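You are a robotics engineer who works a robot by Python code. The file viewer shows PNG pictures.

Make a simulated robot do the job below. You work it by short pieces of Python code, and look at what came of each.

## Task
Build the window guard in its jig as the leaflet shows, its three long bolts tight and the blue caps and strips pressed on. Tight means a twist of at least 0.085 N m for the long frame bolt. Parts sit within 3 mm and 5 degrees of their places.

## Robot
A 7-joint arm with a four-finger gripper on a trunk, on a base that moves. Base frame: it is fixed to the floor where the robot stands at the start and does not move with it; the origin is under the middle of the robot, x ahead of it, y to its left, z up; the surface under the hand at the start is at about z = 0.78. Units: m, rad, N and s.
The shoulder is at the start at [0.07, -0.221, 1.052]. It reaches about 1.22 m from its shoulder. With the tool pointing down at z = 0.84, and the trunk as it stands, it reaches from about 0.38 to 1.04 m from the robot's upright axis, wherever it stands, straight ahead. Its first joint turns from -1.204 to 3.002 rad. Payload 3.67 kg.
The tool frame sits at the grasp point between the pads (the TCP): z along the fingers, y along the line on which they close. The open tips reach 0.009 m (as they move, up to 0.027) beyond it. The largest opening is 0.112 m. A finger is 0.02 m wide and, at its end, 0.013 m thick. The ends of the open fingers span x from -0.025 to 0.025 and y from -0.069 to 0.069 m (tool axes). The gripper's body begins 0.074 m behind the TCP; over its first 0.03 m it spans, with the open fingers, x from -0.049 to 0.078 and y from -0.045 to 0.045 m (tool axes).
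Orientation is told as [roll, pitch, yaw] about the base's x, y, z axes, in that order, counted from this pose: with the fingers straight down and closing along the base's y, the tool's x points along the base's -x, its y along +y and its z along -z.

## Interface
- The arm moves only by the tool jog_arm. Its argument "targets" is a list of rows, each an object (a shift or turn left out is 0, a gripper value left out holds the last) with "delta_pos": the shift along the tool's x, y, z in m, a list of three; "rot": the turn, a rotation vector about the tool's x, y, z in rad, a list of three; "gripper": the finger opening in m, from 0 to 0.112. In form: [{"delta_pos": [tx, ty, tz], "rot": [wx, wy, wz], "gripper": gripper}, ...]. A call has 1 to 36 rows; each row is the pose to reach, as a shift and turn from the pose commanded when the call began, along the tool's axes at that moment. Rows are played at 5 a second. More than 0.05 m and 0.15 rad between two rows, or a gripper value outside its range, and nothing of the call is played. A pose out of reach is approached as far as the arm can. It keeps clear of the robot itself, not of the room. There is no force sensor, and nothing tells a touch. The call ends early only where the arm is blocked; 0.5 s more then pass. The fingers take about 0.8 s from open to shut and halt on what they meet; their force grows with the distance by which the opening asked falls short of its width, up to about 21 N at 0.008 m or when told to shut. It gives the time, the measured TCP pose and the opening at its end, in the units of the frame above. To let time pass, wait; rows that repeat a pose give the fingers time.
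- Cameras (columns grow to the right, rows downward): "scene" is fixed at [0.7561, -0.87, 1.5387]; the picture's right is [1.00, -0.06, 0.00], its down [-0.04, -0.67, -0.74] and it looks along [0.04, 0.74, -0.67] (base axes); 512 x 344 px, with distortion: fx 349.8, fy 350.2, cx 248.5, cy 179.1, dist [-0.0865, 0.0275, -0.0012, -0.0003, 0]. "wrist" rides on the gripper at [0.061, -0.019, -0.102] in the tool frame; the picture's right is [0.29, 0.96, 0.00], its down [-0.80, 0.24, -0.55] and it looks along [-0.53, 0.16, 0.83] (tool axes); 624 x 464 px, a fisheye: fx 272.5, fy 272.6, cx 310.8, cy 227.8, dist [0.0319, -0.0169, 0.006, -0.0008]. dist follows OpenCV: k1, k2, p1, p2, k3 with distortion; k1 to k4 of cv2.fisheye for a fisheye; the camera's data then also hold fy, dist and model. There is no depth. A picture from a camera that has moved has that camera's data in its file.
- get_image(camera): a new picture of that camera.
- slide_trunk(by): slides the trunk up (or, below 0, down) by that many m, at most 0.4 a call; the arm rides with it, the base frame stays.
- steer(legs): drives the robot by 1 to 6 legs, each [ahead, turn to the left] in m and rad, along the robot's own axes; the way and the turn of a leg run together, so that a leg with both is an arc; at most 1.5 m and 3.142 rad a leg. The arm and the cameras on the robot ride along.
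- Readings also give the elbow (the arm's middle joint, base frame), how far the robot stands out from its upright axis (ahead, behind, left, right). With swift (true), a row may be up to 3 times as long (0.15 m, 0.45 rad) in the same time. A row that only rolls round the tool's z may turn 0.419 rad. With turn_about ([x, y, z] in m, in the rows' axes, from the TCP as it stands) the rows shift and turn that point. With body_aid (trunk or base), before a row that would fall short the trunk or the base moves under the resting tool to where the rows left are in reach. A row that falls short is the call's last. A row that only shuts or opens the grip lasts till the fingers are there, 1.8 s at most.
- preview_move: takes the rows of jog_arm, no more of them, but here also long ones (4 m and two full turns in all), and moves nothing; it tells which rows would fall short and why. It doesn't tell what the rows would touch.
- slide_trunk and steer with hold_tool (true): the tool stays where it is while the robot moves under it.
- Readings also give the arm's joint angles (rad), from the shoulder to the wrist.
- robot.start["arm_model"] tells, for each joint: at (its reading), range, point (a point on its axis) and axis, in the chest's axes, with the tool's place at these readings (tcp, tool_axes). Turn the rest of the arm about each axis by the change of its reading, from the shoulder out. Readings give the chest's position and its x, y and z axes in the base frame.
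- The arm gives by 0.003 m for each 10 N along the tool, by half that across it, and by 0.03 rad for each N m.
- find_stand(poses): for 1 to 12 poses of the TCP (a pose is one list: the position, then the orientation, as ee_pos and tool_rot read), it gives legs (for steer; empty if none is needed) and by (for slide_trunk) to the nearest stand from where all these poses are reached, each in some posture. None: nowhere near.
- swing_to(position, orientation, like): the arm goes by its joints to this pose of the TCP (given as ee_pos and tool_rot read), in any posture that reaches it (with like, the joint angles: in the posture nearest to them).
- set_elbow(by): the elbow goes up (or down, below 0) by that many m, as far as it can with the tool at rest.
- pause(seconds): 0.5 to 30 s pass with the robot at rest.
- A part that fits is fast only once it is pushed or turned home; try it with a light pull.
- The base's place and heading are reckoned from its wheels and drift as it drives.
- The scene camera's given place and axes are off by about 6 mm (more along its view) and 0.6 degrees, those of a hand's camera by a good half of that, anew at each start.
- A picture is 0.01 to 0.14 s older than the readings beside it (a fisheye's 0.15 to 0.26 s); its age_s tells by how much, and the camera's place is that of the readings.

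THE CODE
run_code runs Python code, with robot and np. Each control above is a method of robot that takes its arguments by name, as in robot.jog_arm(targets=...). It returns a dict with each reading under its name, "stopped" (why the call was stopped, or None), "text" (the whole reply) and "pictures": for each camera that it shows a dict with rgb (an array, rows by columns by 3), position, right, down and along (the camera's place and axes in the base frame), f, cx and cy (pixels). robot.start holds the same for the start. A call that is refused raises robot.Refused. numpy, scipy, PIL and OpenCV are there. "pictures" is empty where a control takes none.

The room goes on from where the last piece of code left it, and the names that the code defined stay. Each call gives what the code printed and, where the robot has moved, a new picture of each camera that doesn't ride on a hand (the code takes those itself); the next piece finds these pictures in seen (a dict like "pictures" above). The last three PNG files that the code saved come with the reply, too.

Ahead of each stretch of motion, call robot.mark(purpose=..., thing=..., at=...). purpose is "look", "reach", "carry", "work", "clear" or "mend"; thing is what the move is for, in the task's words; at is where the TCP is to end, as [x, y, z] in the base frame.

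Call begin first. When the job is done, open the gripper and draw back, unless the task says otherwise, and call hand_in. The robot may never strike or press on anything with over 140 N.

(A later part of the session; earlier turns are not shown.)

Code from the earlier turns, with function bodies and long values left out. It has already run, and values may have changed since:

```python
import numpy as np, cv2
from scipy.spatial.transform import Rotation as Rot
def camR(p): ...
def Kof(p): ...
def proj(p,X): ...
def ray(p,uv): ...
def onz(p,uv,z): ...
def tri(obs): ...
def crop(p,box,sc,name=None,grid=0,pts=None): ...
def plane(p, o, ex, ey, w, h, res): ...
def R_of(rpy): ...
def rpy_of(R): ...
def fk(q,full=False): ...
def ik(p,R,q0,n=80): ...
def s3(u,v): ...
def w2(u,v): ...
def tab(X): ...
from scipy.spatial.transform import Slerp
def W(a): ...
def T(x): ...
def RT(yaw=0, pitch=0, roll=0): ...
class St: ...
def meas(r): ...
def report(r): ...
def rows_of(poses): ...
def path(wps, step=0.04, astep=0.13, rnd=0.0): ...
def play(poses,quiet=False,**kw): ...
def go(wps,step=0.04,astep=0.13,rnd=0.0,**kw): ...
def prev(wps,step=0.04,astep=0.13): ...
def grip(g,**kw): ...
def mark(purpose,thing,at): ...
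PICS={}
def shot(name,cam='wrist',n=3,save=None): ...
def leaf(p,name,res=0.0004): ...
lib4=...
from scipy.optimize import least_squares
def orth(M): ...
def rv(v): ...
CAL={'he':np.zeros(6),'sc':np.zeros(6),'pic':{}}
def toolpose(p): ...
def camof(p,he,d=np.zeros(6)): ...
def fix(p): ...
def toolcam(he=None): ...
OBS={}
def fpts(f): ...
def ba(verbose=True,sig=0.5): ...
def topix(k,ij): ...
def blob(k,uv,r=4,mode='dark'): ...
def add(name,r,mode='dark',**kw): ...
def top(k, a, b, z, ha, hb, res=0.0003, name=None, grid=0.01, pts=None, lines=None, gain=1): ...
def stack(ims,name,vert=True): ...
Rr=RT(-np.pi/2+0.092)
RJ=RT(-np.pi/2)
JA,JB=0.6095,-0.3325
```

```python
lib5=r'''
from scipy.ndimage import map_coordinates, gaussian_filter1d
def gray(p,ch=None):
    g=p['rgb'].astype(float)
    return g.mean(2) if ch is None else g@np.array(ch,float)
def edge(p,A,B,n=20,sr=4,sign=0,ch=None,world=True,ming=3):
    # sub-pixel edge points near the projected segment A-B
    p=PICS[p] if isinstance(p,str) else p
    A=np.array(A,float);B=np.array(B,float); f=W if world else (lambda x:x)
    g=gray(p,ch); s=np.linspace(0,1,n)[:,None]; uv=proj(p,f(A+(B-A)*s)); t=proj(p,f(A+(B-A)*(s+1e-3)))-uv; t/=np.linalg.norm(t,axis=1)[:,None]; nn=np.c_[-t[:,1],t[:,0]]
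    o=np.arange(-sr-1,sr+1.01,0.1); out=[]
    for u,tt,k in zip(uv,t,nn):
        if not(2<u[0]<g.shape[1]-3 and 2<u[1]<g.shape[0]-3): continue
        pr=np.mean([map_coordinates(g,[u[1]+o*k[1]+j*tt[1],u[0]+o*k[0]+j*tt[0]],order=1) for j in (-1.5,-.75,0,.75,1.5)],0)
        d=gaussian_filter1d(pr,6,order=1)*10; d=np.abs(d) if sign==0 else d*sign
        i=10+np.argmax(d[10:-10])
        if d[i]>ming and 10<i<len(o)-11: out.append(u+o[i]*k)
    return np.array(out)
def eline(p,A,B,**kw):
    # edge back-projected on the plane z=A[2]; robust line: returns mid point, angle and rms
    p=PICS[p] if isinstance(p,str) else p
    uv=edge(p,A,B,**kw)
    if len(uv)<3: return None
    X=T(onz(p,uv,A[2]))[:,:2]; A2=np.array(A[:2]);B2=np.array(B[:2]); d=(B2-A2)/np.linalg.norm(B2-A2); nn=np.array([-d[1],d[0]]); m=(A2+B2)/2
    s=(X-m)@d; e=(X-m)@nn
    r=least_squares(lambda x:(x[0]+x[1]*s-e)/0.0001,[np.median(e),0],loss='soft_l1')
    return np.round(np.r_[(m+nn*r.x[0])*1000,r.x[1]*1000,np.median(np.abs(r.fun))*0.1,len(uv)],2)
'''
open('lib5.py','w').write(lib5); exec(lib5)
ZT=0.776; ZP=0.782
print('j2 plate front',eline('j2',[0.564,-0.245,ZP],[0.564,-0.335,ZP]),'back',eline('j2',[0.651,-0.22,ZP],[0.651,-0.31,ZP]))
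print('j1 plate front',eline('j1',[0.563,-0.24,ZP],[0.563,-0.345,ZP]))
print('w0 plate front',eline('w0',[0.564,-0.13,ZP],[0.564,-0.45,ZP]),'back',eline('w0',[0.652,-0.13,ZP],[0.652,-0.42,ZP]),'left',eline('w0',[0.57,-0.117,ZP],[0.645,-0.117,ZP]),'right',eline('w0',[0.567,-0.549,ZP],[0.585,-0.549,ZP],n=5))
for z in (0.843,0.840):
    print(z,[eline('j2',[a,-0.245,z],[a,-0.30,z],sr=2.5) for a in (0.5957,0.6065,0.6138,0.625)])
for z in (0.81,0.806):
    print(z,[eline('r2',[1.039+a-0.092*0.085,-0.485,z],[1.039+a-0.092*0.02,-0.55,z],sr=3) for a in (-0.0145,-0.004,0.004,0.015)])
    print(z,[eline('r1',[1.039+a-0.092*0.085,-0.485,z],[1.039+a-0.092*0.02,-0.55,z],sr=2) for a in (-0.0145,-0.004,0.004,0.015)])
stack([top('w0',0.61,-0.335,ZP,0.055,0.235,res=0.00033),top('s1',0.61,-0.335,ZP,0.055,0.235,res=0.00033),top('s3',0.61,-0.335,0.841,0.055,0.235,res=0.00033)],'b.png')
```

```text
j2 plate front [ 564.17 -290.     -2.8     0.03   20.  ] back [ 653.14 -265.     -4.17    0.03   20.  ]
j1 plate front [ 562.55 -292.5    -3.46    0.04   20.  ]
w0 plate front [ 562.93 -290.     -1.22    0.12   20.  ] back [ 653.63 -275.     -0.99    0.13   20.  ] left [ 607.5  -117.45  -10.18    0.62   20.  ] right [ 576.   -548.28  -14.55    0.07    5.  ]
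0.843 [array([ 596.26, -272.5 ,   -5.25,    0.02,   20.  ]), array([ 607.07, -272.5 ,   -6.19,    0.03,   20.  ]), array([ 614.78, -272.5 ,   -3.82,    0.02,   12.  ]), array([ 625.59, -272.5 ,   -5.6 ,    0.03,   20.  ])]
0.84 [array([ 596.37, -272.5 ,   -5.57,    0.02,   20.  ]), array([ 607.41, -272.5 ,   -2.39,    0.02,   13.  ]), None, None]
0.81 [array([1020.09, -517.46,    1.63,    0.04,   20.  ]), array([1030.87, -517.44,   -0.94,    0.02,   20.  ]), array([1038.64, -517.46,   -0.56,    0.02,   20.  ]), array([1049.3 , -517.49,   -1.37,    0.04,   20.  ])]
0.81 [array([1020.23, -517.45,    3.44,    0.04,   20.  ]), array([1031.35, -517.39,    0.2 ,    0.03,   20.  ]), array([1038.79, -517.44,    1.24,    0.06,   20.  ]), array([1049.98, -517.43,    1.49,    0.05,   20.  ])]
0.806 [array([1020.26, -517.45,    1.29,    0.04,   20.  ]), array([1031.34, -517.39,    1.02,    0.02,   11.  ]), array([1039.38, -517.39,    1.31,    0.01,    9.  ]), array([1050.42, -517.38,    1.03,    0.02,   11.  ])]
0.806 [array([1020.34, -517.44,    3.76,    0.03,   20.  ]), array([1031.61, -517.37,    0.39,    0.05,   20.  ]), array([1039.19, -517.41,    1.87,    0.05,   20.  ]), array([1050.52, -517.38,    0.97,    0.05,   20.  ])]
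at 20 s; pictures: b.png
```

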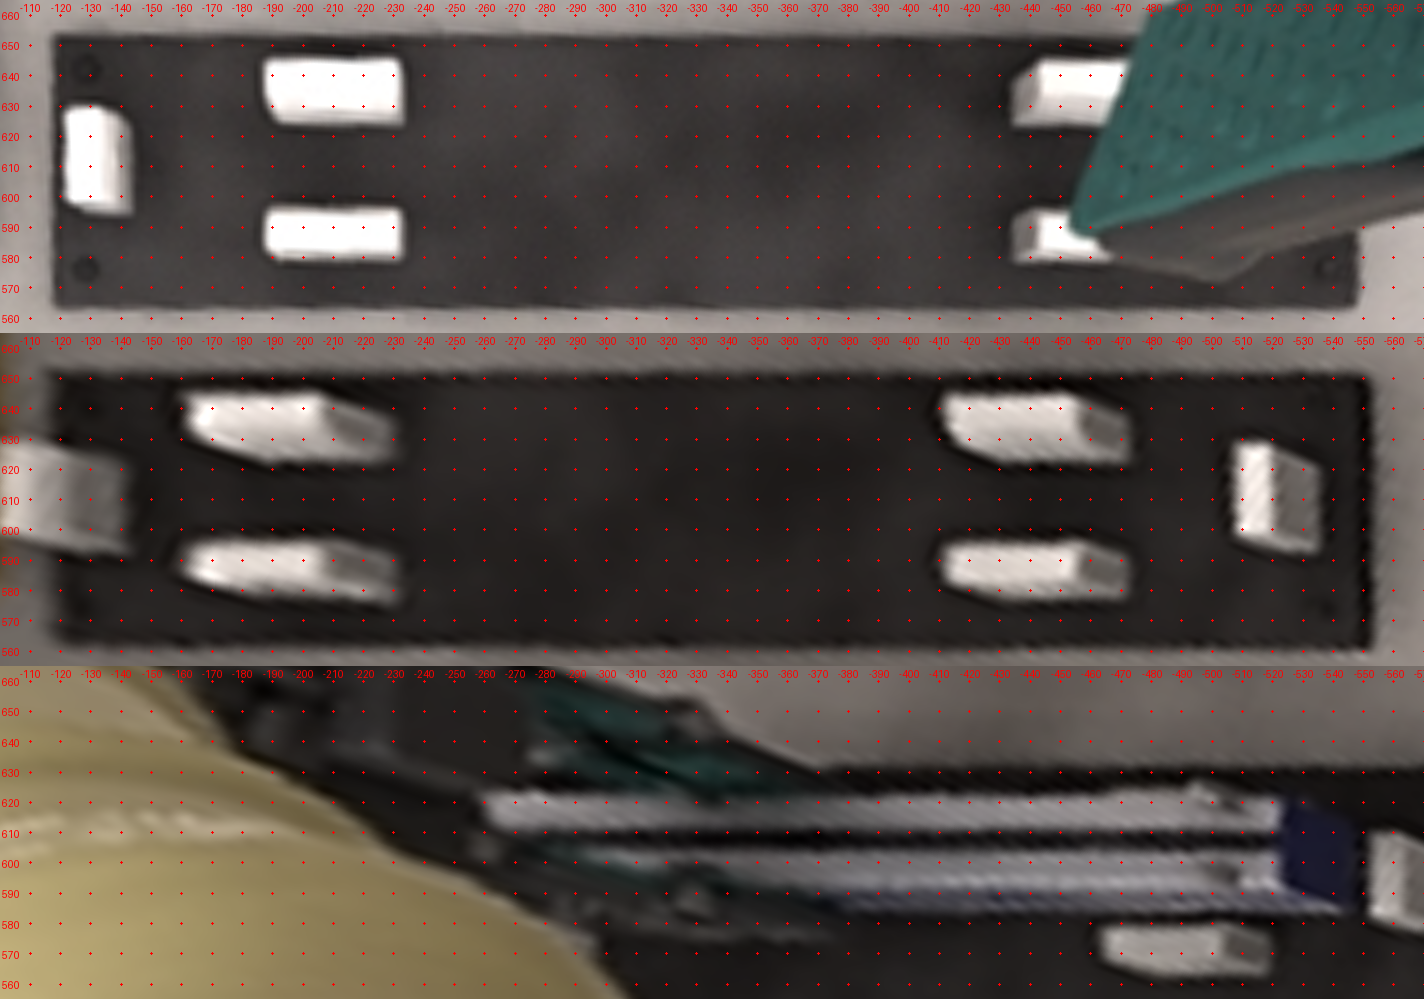

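```python
tc=toolcam(); tc['rgb']=PICS['j2']['rgb']
for y in (-0.0145,-0.004,0.004,0.015):
    uv=edge(tc,[0.085,y,0.009],[0.03,y,0.009],world=False,sr=5); X=onz(tc,uv,0.009); print(np.polyfit(X[:,0],X[:,1],1)*1000)
go([([JA-0.0022,JB,0.845],RJ,None),([JA-0.0022,JB,0.829],RJ,None,0.008)])
p=shot('j3',save='w.png'); shot('s4','scene',8)
print('plate front',eline('j3',[0.564,-0.245,0.78],[0.564,-0.325,0.78]),'back',eline('j3',[0.653,-0.23,0.78],[0.653,-0.31,0.78]))
z=0.82;print([eline('j3',[a,-0.245,z],[a,-0.30,z],sr=4) for a in (0.5937,0.6045,0.6125,0.6235)])
crop(PICS['s4'],(195,190,275,260),12,'c.png',grid=10)
```

```text
[  3.0029 -14.139 ]
[ 4.0231 -3.2968]
[3.4701 4.5637]
[ 4.2279 15.3591]
t 21.1 stop None pos(T) [ 0.6069 -0.3315  0.83  ] err mm [-0.4  1.   1. ] rot err mrad [5.  1.  1.8] gap 0.0302 q [2.498, 1.173, 0.532, 2.468, -1.484, -1.23, 2.674] trunk [-0.5, 0.34]
plate front [ 562.16 -285.     -1.73    0.02   20.  ] back None
[array([ 593.47, -272.5 ,   -1.57,    0.02,   20.  ]), array([ 604.5 , -272.5 ,   -0.  ,    0.04,   20.  ]), array([ 612.4 , -272.5 ,    0.  ,    0.02,   20.  ]), array([ 623.32, -272.5 ,    2.18,    0.03,   20.  ])]
at 21 s; pictures: scene, w.png, c.png
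```

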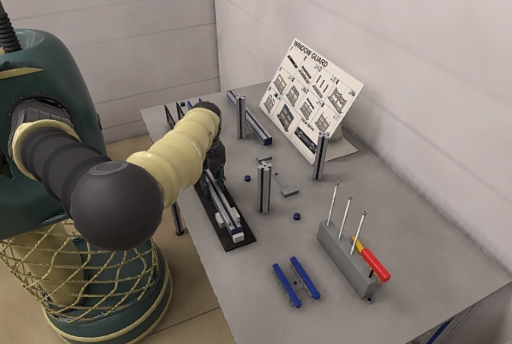

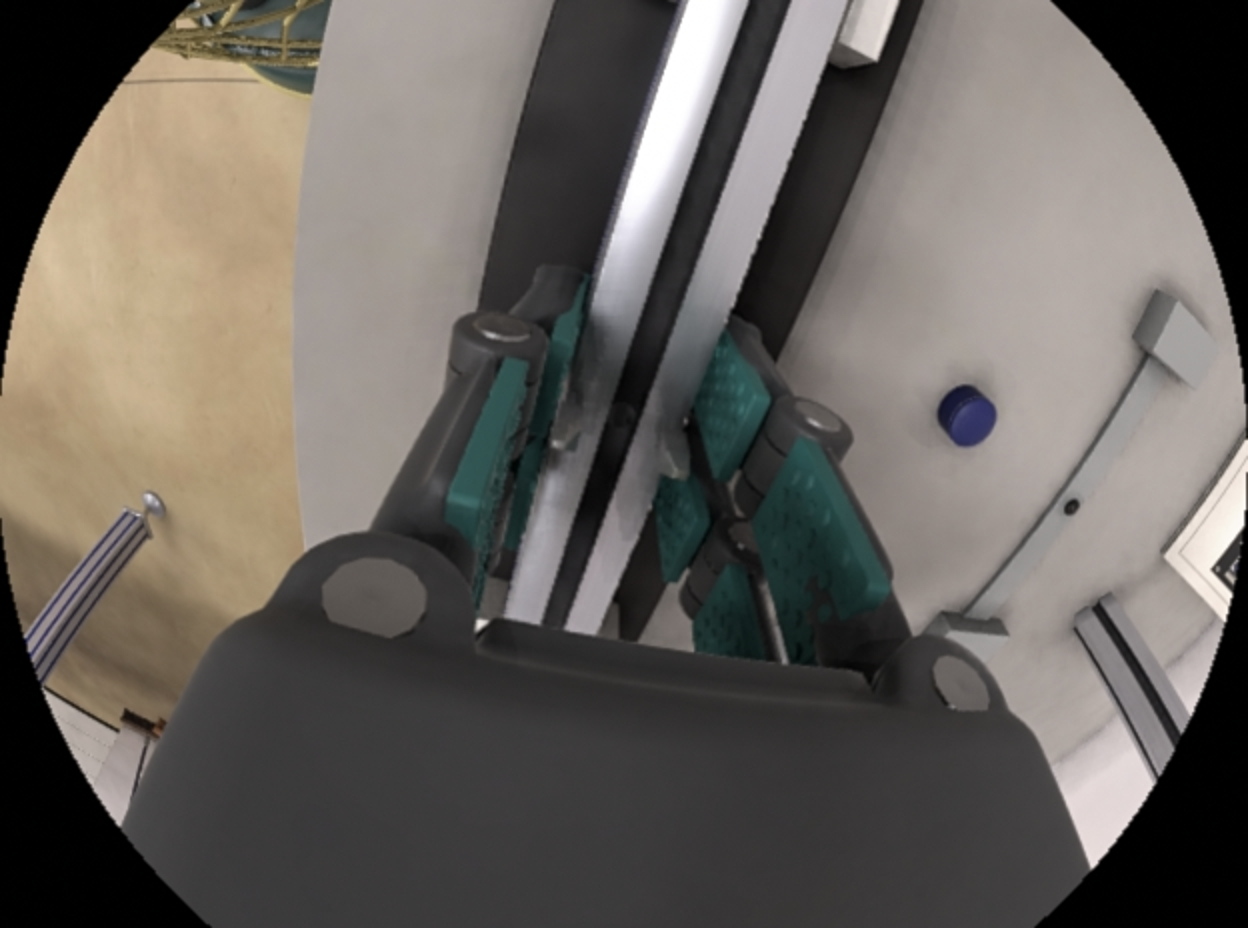

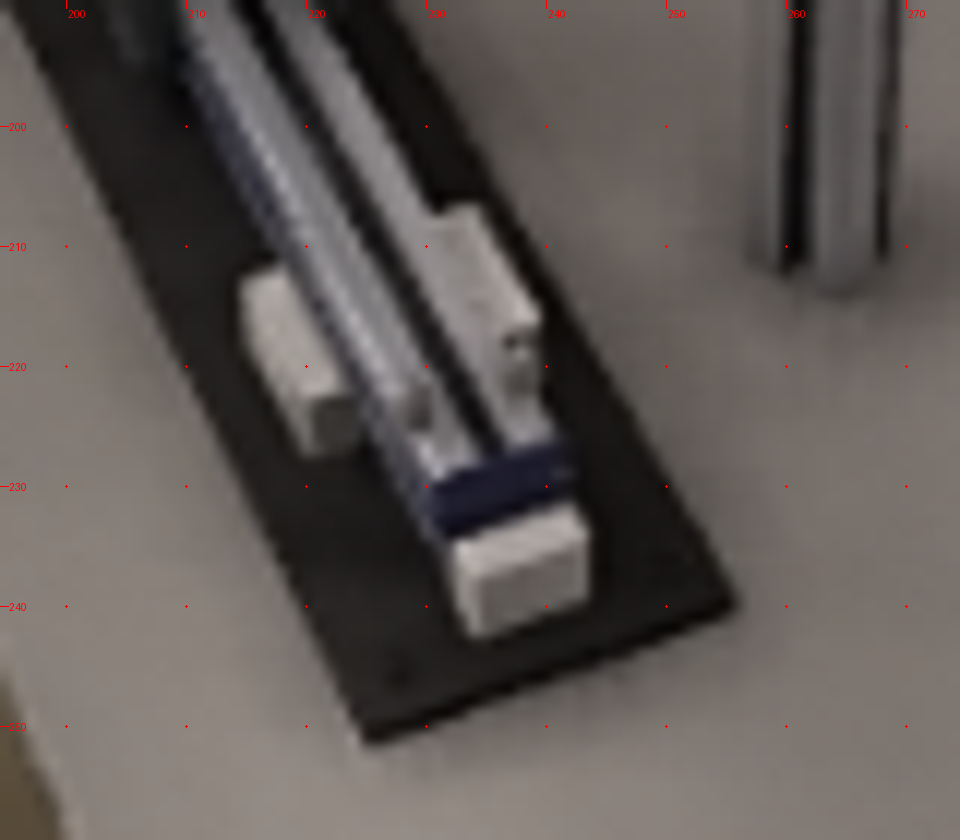

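```python
go([([JA-0.0026,JB,0.8175],RJ,None,0.006)])
p=shot('j4',save='w.png')
def inhand_rail(k):
    tc=toolcam(); tc['rgb']=PICS[k]['rgb']; o=[]
    for y in (-0.0141,0.0153):
        uv=edge(tc,[0.085,y,0.009],[0.03,y,0.009],world=False,sr=5); X=onz(tc,uv,0.009); o.append(np.polyfit(X[:,0],X[:,1],1)*1000)
    return o,o[1]-o[0]
print(inhand_rail('j3'),inhand_rail('j4'))
for k in ('j3','j4'):
    print(k,T(toolpose(PICS[k])[0]),'plate front',eline(k,[0.563,-0.245,0.78],[0.563,-0.32,0.78]),'back',eline(k,[0.652,-0.24,0.78],[0.652,-0.305,0.78],sr=5))
```

```text
t 21.9 stop None pos(T) [ 0.6075 -0.3313  0.8225] err mm [0.6 1.2 5. ] rot err mrad [ 8.  -3.   1.8] gap 0.0302 q [2.489, 1.176, 0.52, 2.468, -1.501, -1.216, 2.674] trunk [-0.5, 0.34]
([array([  2.9957, -14.1889]), array([ 0.2558, 15.4079])], array([-2.7398, 29.5968])) ([array([  3.174 , -14.1499]), array([ 2.0952, 15.4345])], array([-1.0788, 29.5844]))
j3 [ 0.6075 -0.3309  0.8304] plate front [ 562.18 -282.5    -1.13    0.02   20.  ] back [ 654.38 -272.5   -10.74    0.03    8.  ]
j4 [ 0.608  -0.3311  0.8231] plate front [ 562.64 -282.5    -2.77    0.03   20.  ] back None
at 22 s; pictures: scene, w.png
```

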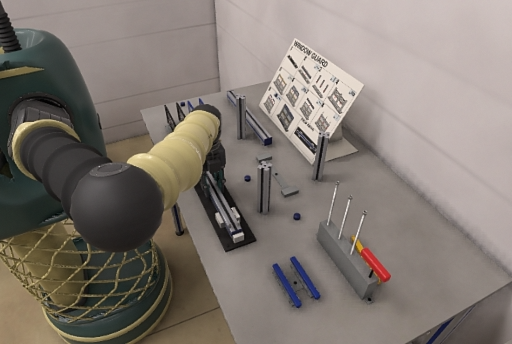

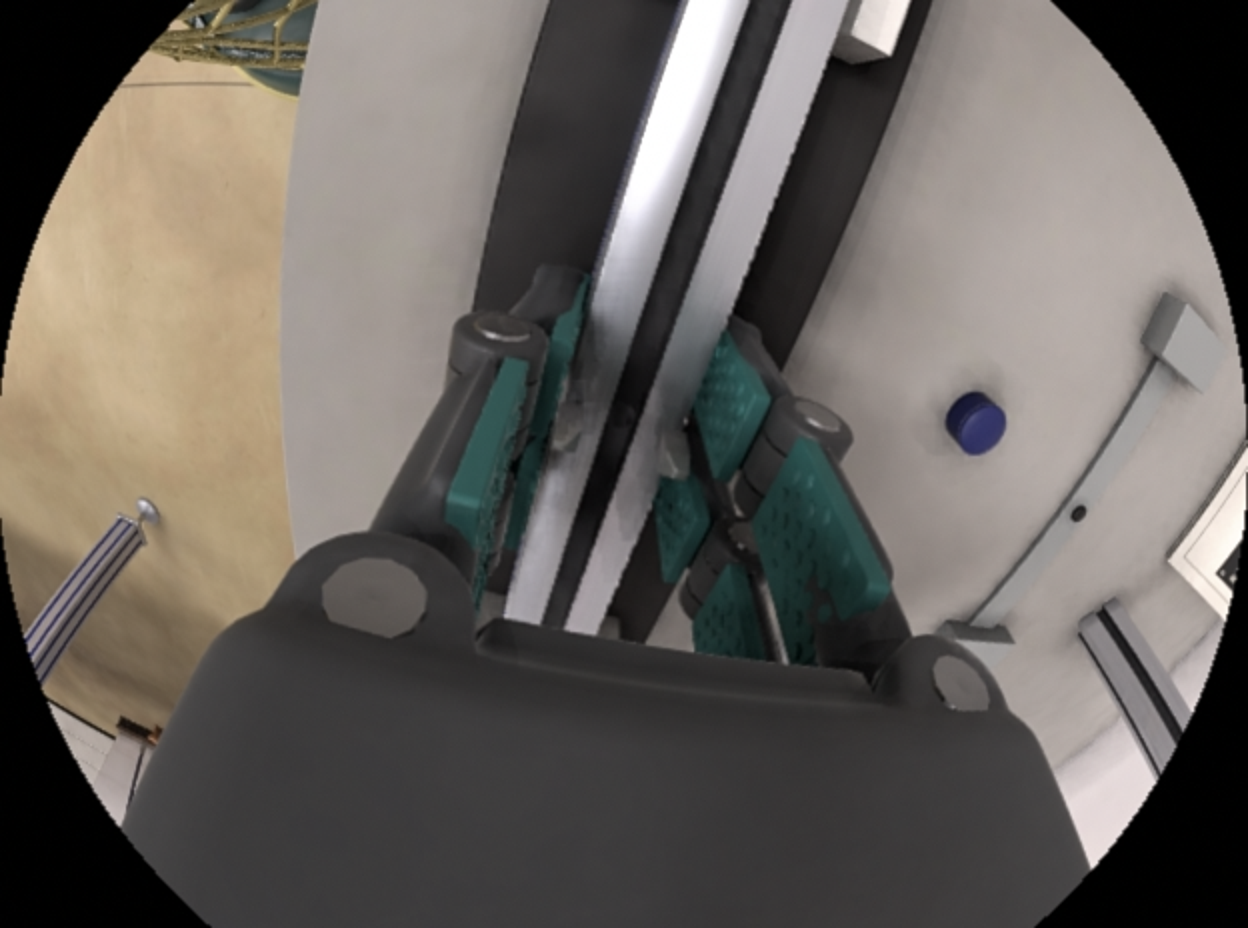

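```python
stack([top('s1',0.7176,-0.4544,0.947,0.035,0.035,res=0.0002),top('w0',0.7176,-0.4544,0.947,0.035,0.035,res=0.0002),top('w1',0.8067,-0.0927,0.947,0.035,0.035,res=0.0002),top('s1',0.8067,-0.0927,0.947,0.035,0.035,res=0.0002)],'a.png',False)
print(T(onz(PICS['s1'],s3(972,402),0.947)),T(onz(PICS['w1'],w2(138,385),0.947)))
stack([top('s1',0.94,-0.40,0.947,0.035,0.035,res=0.0002),top('w1',0.94,-0.40,0.947,0.035,0.035,res=0.0002),top('lB',0.94,-0.40,0.947,0.035,0.035,res=0.0002),top('j1',0.94,-0.40,0.777,0.035,0.035,res=0.0002)],'b.png',False)
```

```text
[ 0.9404 -0.3969  0.947 ] [ 0.934  -0.3957  0.947 ]
at 22 s; pictures: a.png, b.png
```

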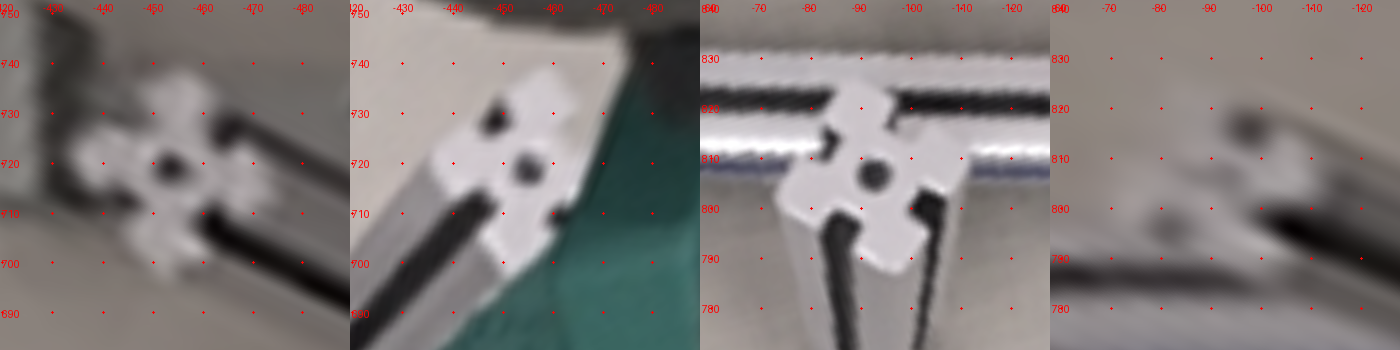

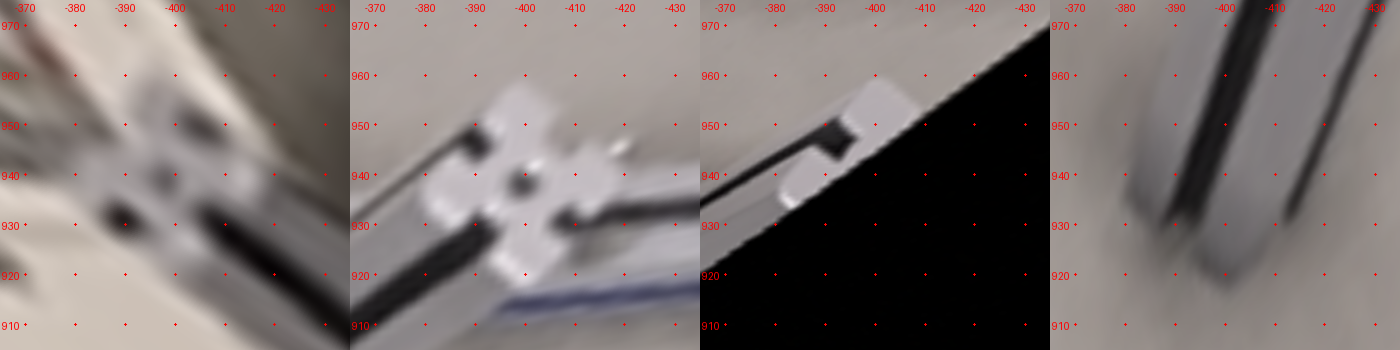

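```python
mark('clear','bottom rail',[JA-0.002,JB,0.90])
play([[W([JA-0.0026,JB,0.820]),RJ,0.06]],quiet=True)
mark('reach','post',[0.7176,-0.4544,0.94])
RM=RT(np.radians(-53.5))
go([([JA-0.002,JB,0.87],RJ,0.06,0.025),([0.62,-0.345,0.99],RT(-1.4),0.075),([0.7176,-0.4544,1.01],RM,0.075),([0.7176,-0.4544,0.995],RM,0.075)],rnd=0.012)
p=shot('m1',save='w.png'); shot('s5','scene',8)
stack([top('m1',0.7176,-0.4544,0.947,0.03,0.03,res=0.00012),top('m1',0.608,-0.47,0.813,0.05,0.08,res=0.0002)],'a.png',False)
```

```text
t 25.6 stop None pos(T) [ 0.7157 -0.4556  0.9974] err mm [-1.9 -1.2  2.4] rot err mrad [-1.  -2.  -0.2] gap 0.0749 q [2.634, 1.264, 0.716, 2.087, -1.248, -1.597, 1.634] trunk [-0.5, 0.34]
at 26 s; pictures: scene, w.png, a.png
```

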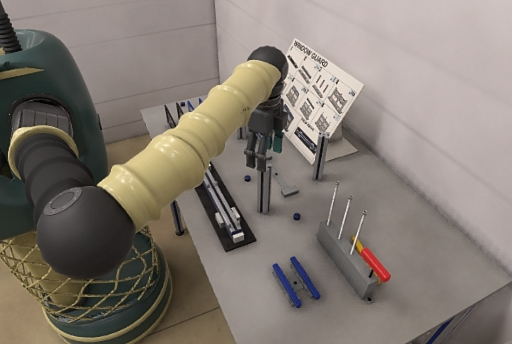

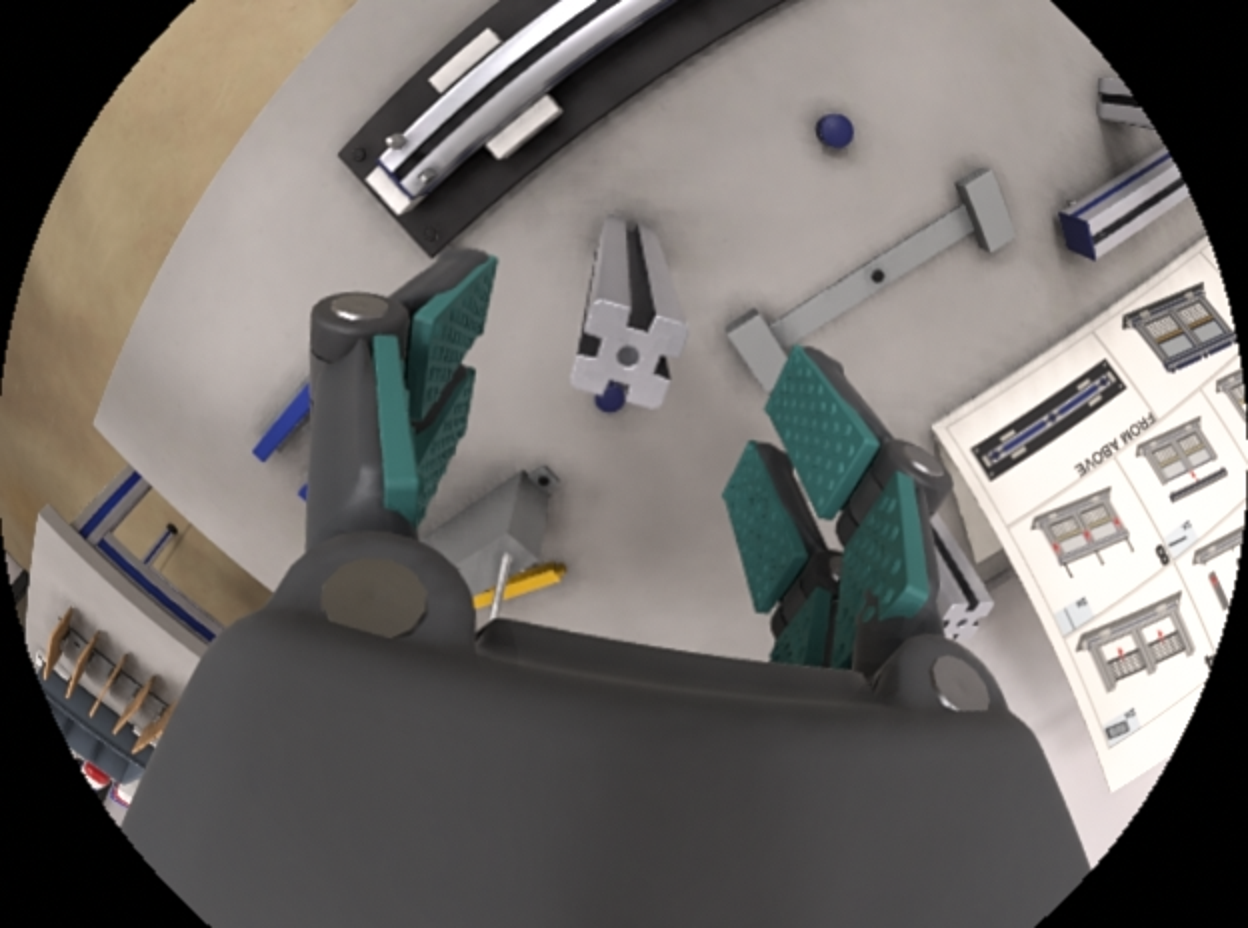

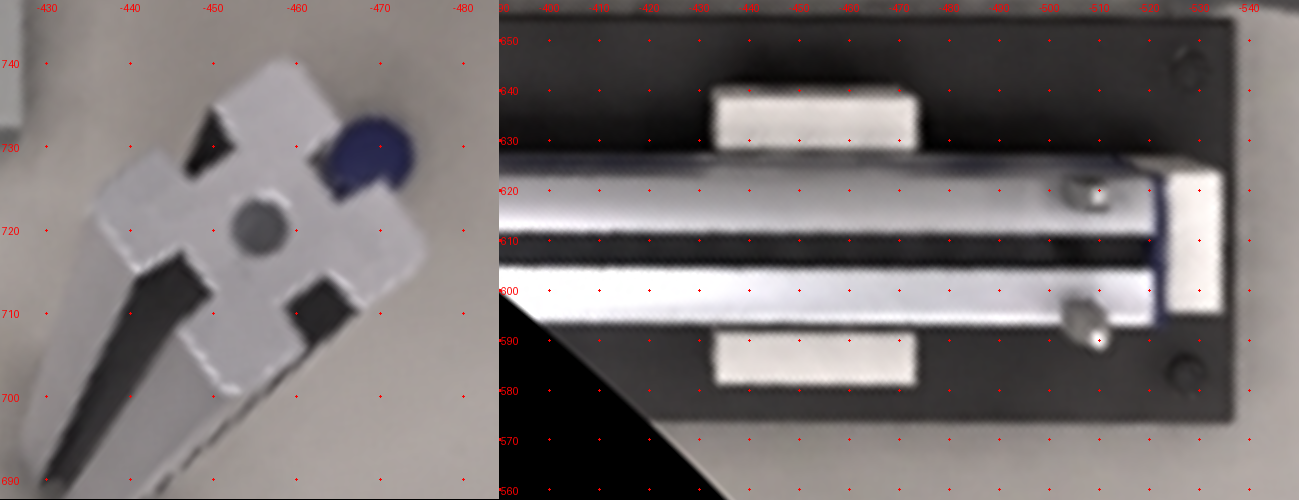

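```python
def pred(name,k): return proj(PICS[k],W(CAL['X'][name]))[0]
add('restscrew',6,m1=w2(878,275)); add('cap1',12,'cap',m1=w2(834,131)); add('holdscrew',4,m1=w2(543,480)); add('postM',8,'cap',m1=w2(628,355)); add('leafBR',0,m1=w2(932,427))
add('restscrew',6,j3=w2(1072,507),j4=w2(1079,513)); add('cap1',18,'cap',j3=w2(967,415),j4=w2(976,423)); add('leafBR',0,j3=w2(1163,554),j4=w2(1168,561))
ba()
def postfit(k,c,yaw,z,sr=2.5,sides=range(4)):
    p=PICS[k]; x=np.array([c[0],c[1],yaw,z])
    for it in range(2):
        E=[]
        for s in sides:
            th=x[2]+s*np.pi/2; n=np.array([np.cos(th),np.sin(th)]); t=np.array([-n[1],n[0]])
            for a,b in ((0.006,0.012),(-0.012,-0.006)):
                uv=edge(p,np.r_[x[:2]+0.015*n+a*t,x[3]],np.r_[x[:2]+0.015*n+b*t,x[3]],n=6,sr=sr,ming=2)
                if len(uv): E.append((s,uv))
        def f(x): return np.concatenate([(np.atleast_2d(T(onz(p,uv,x[3])))[:,:2]-x[:2])@[np.cos(x[2]+s*np.pi/2),np.sin(x[2]+s*np.pi/2)]-0.015 for s,uv in E]+[[(x[3]-z)*0.1]])/0.0001
        r=least_squares(f,x,loss='soft_l1',x_scale=0.001); x=r.x
    return x,np.median(np.abs(r.fun))*0.1,len(r.fun)
print(postfit('m1',(0.7203,-0.4555),np.radians(-53.5),0.947)); print(postfit('w1',(0.8067,-0.0927),np.radians(-33),0.947))
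z=0.8135;print([eline('m1',[a,-0.40,z],[a,-0.495,z],sr=2) for a in (0.5933,0.6045,0.6118,0.6233)])
top('m1',0.608,-0.50,0.8135,0.025,0.035,res=0.00007,name='a.png',grid=0.005)
```

```text
he [-0.8947  0.2881 -2.3294 -6.1528  0.6238  3.8251] +- [0.4948 0.363  0.8777 1.8675 2.4628 1.3694] 
sc [-3.5012  8.6422 -2.1273 -9.3969  2.5593 -1.3441] f [25.1413  4.8299 56.6494  8.4203] fres [-0.2  0.4  0.1 -0.3  0.1  0.2  0.1 -0.1 -0.3 -0.5  0.   0.4  0.  -0.3 -0.1  0.2]
j1 3 rms 0.44 [ 1.1  0.2  0.5  0.1 -0.3 -0.1] []
j2 3 rms 0.33 [ 1.2 -0.2  4.3  0.4 -2.  -0.7] []
j3 3 rms 0.27 [-0.6  0.1 -1.1 -0.2  0.8 -0.1] []
j4 3 rms 0.22 [-0.5 -0.2 -0.7 -0.3  0.7  0.3] []
lA 40 rms 0.19 [-3.6 -0.8 -0.9 -0.8  0.8  0.2] []
lB 48 rms 0.16 [ 1.9  0.3  0.8  1.1 -0.4 -1.2] []
m1 5 rms 0.19 [-0.7  0.3 -0.2  0.3  0.6  0.6] []
r1 4 rms 0.31 [ 0.5 -0.5 -0.1 -0.4 -0.6  0.5] []
r2 1 rms 0.16 [-0.3  0.3 -0.1  0.1 -0.  -0.4] []
s1 14 rms 0.31 [0.] []
w0 11 rms 0.29 [ 0.8  0.3 -1.3  3.  -5.8  1.5] []
w1 45 rms 0.17 [-0.2  0.3  0.4 -0.2 -0.1  0.1] []
restscrew [ 0.8238 -0.3334  0.7843]
cap1 [ 0.7319 -0.314   0.7828]
cap2 [ 0.7932 -0.5194  0.7841]
cap3 [0.6726 0.2232 0.7856]
rackscrew [ 0.6475 -0.0113  0.784 ]
holdscrew [ 0.8179 -0.6007  0.7851]
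jigscrewFL [ 0.6416 -0.13    0.7868]
jigFL [ 0.6529 -0.1183  0.7856]
postM [ 0.7185 -0.4542  0.9495]
postL [ 0.8063 -0.0931  0.948 ]
pane2L [0.716  0.1132 0.8557]
pane2R [ 0.7161 -0.0369  0.856 ]
mesh1L [0.5799 0.1129 0.8606]
railend [ 1.0734 -0.7585  0.8072]
railend2 [ 1.0426 -0.7655  0.8022]
railpinLF [ 1.036  -0.4025  0.8209]
leafBR [ 0.9561 -0.3412  0.7842]
(array([ 0.7184, -0.4542, -0.9329,  0.9497]), np.float64(0.09541904943702155), 49)
(array([ 0.8048, -0.093 , -0.5394,  0.9523]), np.float64(0.16910007661129905), 45)
[array([ 592.64, -447.5 ,   -4.26,    0.1 ,   19.  ]), array([ 603.51, -447.5 ,   -4.23,    0.03,   20.  ]), array([ 610.72, -447.5 ,   -1.62,    0.03,   20.  ]), array([ 621.87, -447.5 ,    0.17,    0.19,   20.  ])]
at 26 s; pictures: a.png
```

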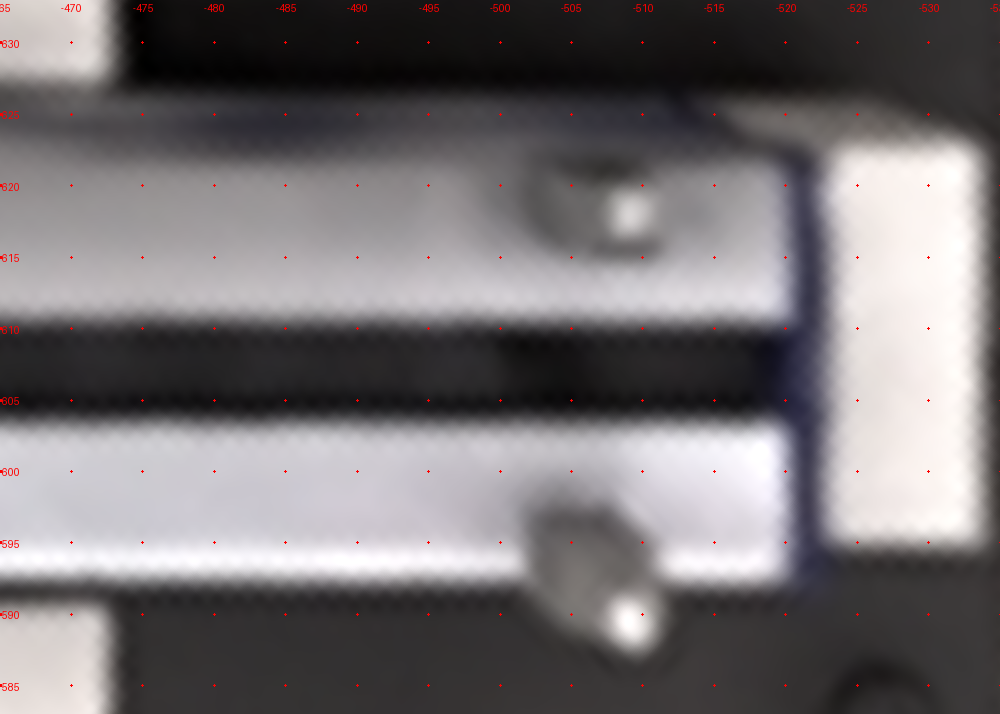

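```python
lib6=r'''
def ease(ps):
    a=ps[-2] if len(ps)>1 else [St.p,St.R,St.g]; b=ps[-1]
    sl=Slerp([0,1],Rot.from_matrix([a[1],b[1]])); d=np.linalg.norm(b[0]-a[0])+0.2*np.linalg.norm(Rot.from_matrix(a[1].T@b[1]).as_rotvec())
    ss=(0.75,0.975) if d>0.012 else (0.92,)
    return ps[:-1]+[[a[0]+(b[0]-a[0])*s,sl(s).as_matrix(),b[2]] for s in ss]+[b]
def go(wps,step=0.04,astep=0.13,rnd=0.0,e=True,**kw):
    ps=path(wps,step,astep,rnd); return play(ease(ps) if e else ps,**kw)
'''
open('lib6.py','w').write(lib6); exec(lib6)
lib4=lib4.replace("(8 if q=='w0' else 1)","(8 if q in LOOSE else 1)")
LOOSE={'w0','j2','lA','lB'}
src=lib4[lib4.index('def ba('):]; exec(src)
ba()
x=postfit('m1',(0.7184,-0.4542),-0.933,0.9495)[0]; print(x)
RM=RT(x[2])
go([([x[0]+0.0005,x[1],0.942],RM,0.06,0.025)])
p=shot('m2',save='w.png'); print(postfit('m2',x[:2],x[2],0.9495,sr=4), T(toolpose(p)[0]))
```

```text
he [-1.4024  0.5672 -0.7627 -5.0291  0.3459  3.3826] +- [0.5074 0.3856 0.8916 1.9879 2.581  1.4637] 
sc [ -2.6475   9.5468  -3.3417 -10.1332   2.5474  -1.0411] f [24.922   4.7865 56.1549  8.9625] fres [-0.2  0.3  0.  -0.4  0.1  0.1  0.1 -0.2 -0.2 -0.3  0.   0.5  0.  -0.2 -0.1  0.3]
j1 3 rms 0.43 [ 1.7  0.2  0.7  0.2 -0.6 -0.2] []
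j2 3 rms 0.06 [ 1.8 -0.2  3.8  2.2 -7.4 -2. ] []
j3 3 rms 0.26 [-0.4  0.1 -0.5 -0.1  0.4 -0.3] []
j4 3 rms 0.16 [-0.2 -0.3 -0.2 -0.1  0.2  0. ] []
lA 40 rms 0.07 [-4.5 -2.  -1.6 -3.2  5.1  1.6] []
lB 48 rms 0.05 [ 1.6 -0.7  0.1  0.4 -0.1 -2.5] []
m1 5 rms 0.18 [-0.5  0.3 -0.1  0.4  0.3  0.5] []
r1 4 rms 0.31 [ 0.5 -0.4 -0.2 -0.4 -0.6  0.5] []
r2 1 rms 0.17 [-0.3  0.3 -0.   0.   0.  -0.4] []
s1 14 rms 0.31 [0.] []
w0 11 rms 0.28 [ 0.9  0.1 -1.   2.7 -5.7  1.1] []
w1 45 rms 0.13 [-0.2 -0.1  0.3 -0.6 -0.  -0.2] []
restscrew [ 0.8241 -0.334   0.7833]
cap1 [ 0.7323 -0.3147  0.7817]
cap2 [ 0.7936 -0.52    0.7831]
cap3 [0.673  0.2223 0.7839]
rackscrew [ 0.6479 -0.0121  0.7826]
holdscrew [ 0.8184 -0.6012  0.7841]
jigscrewFL [ 0.642  -0.1307  0.7855]
jigFL [ 0.6533 -0.119   0.7843]
postM [ 0.719  -0.4546  0.9485]
postL [ 0.8067 -0.0936  0.9464]
pane2L [0.7163 0.1124 0.8541]
pane2R [ 0.7165 -0.0376  0.8546]
mesh1L [0.5804 0.1121 0.859 ]
railend [ 1.0735 -0.7585  0.8062]
railend2 [ 1.0428 -0.7656  0.8013]
railpinLF [ 1.0359 -0.4032  0.82  ]
leafBR [ 0.956  -0.3418  0.7834]
[ 0.719  -0.4546 -0.9325  0.9484]
t 26.8 stop None pos(T) [ 0.7188 -0.4555  0.9429] err mm [-0.6 -0.9  0.9] rot err mrad [-1.  -2.  -1.5] gap 0.0598 q [2.56, 1.281, 0.688, 2.112, -1.321, -1.52, 1.642] trunk [-0.5, 0.34]
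(array([ 0.7189, -0.4534, -0.9546,  0.9478]), np.float64(0.14052425660828793), 45) [ 0.7193 -0.4547  0.943 ]
at 27 s; pictures: scene, w.png
```

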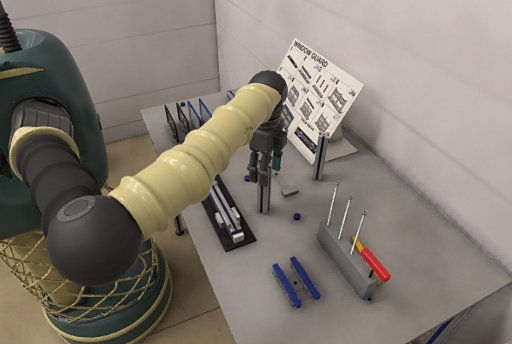

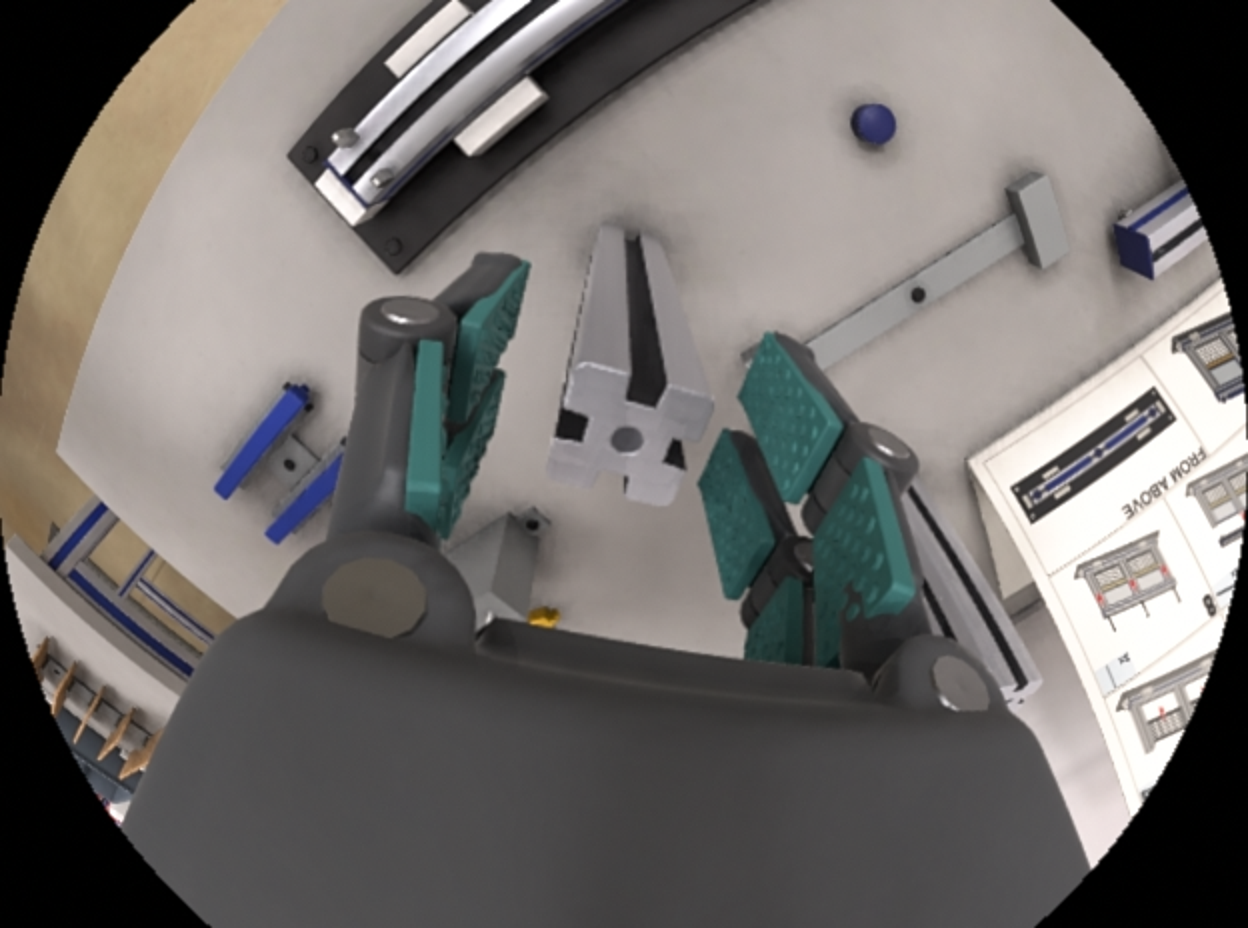

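```python
grip(0.0)
p=shot('m3')
mark('carry','post',[0.6078,-0.5045,0.978])
R0_=RT(0)
go([([0.7195,-0.4546,0.975],RM,None,0.02),([0.70,-0.465,1.025],RT(-0.7)),([0.6078,-0.5045,1.035],R0_),([0.6078,-0.5045,1.02],R0_)],rnd=0.008)
p=shot('m4',save='w.png')
crop(p,(270,70,380,180),9,'a.png',grid=10)
crop(PICS['m3'],(270,70,380,180),9,'b.png',grid=10)
```

```text
t 27.9 stop None pos(T) [ 0.7193 -0.456   0.9422] err mm [-0.2 -1.5  0.2] rot err mrad [ 1.2 -1.6 -1.5] gap 0.0299 q [2.56, 1.279, 0.688, 2.112, -1.318, -1.518, 1.642] trunk [-0.5, 0.34]
t 30.7 stop None pos(T) [ 0.6054 -0.5044  1.022 ] err mm [-2.4  0.1  2. ] rot err mrad [ 1. -4.  0.] gap 0.0299 q [2.656, 1.58, 0.942, 2.234, -1.286, -1.929, 0.71] trunk [-0.5, 0.34]
at 31 s; pictures: scene, w.png, a.png, b.png
```

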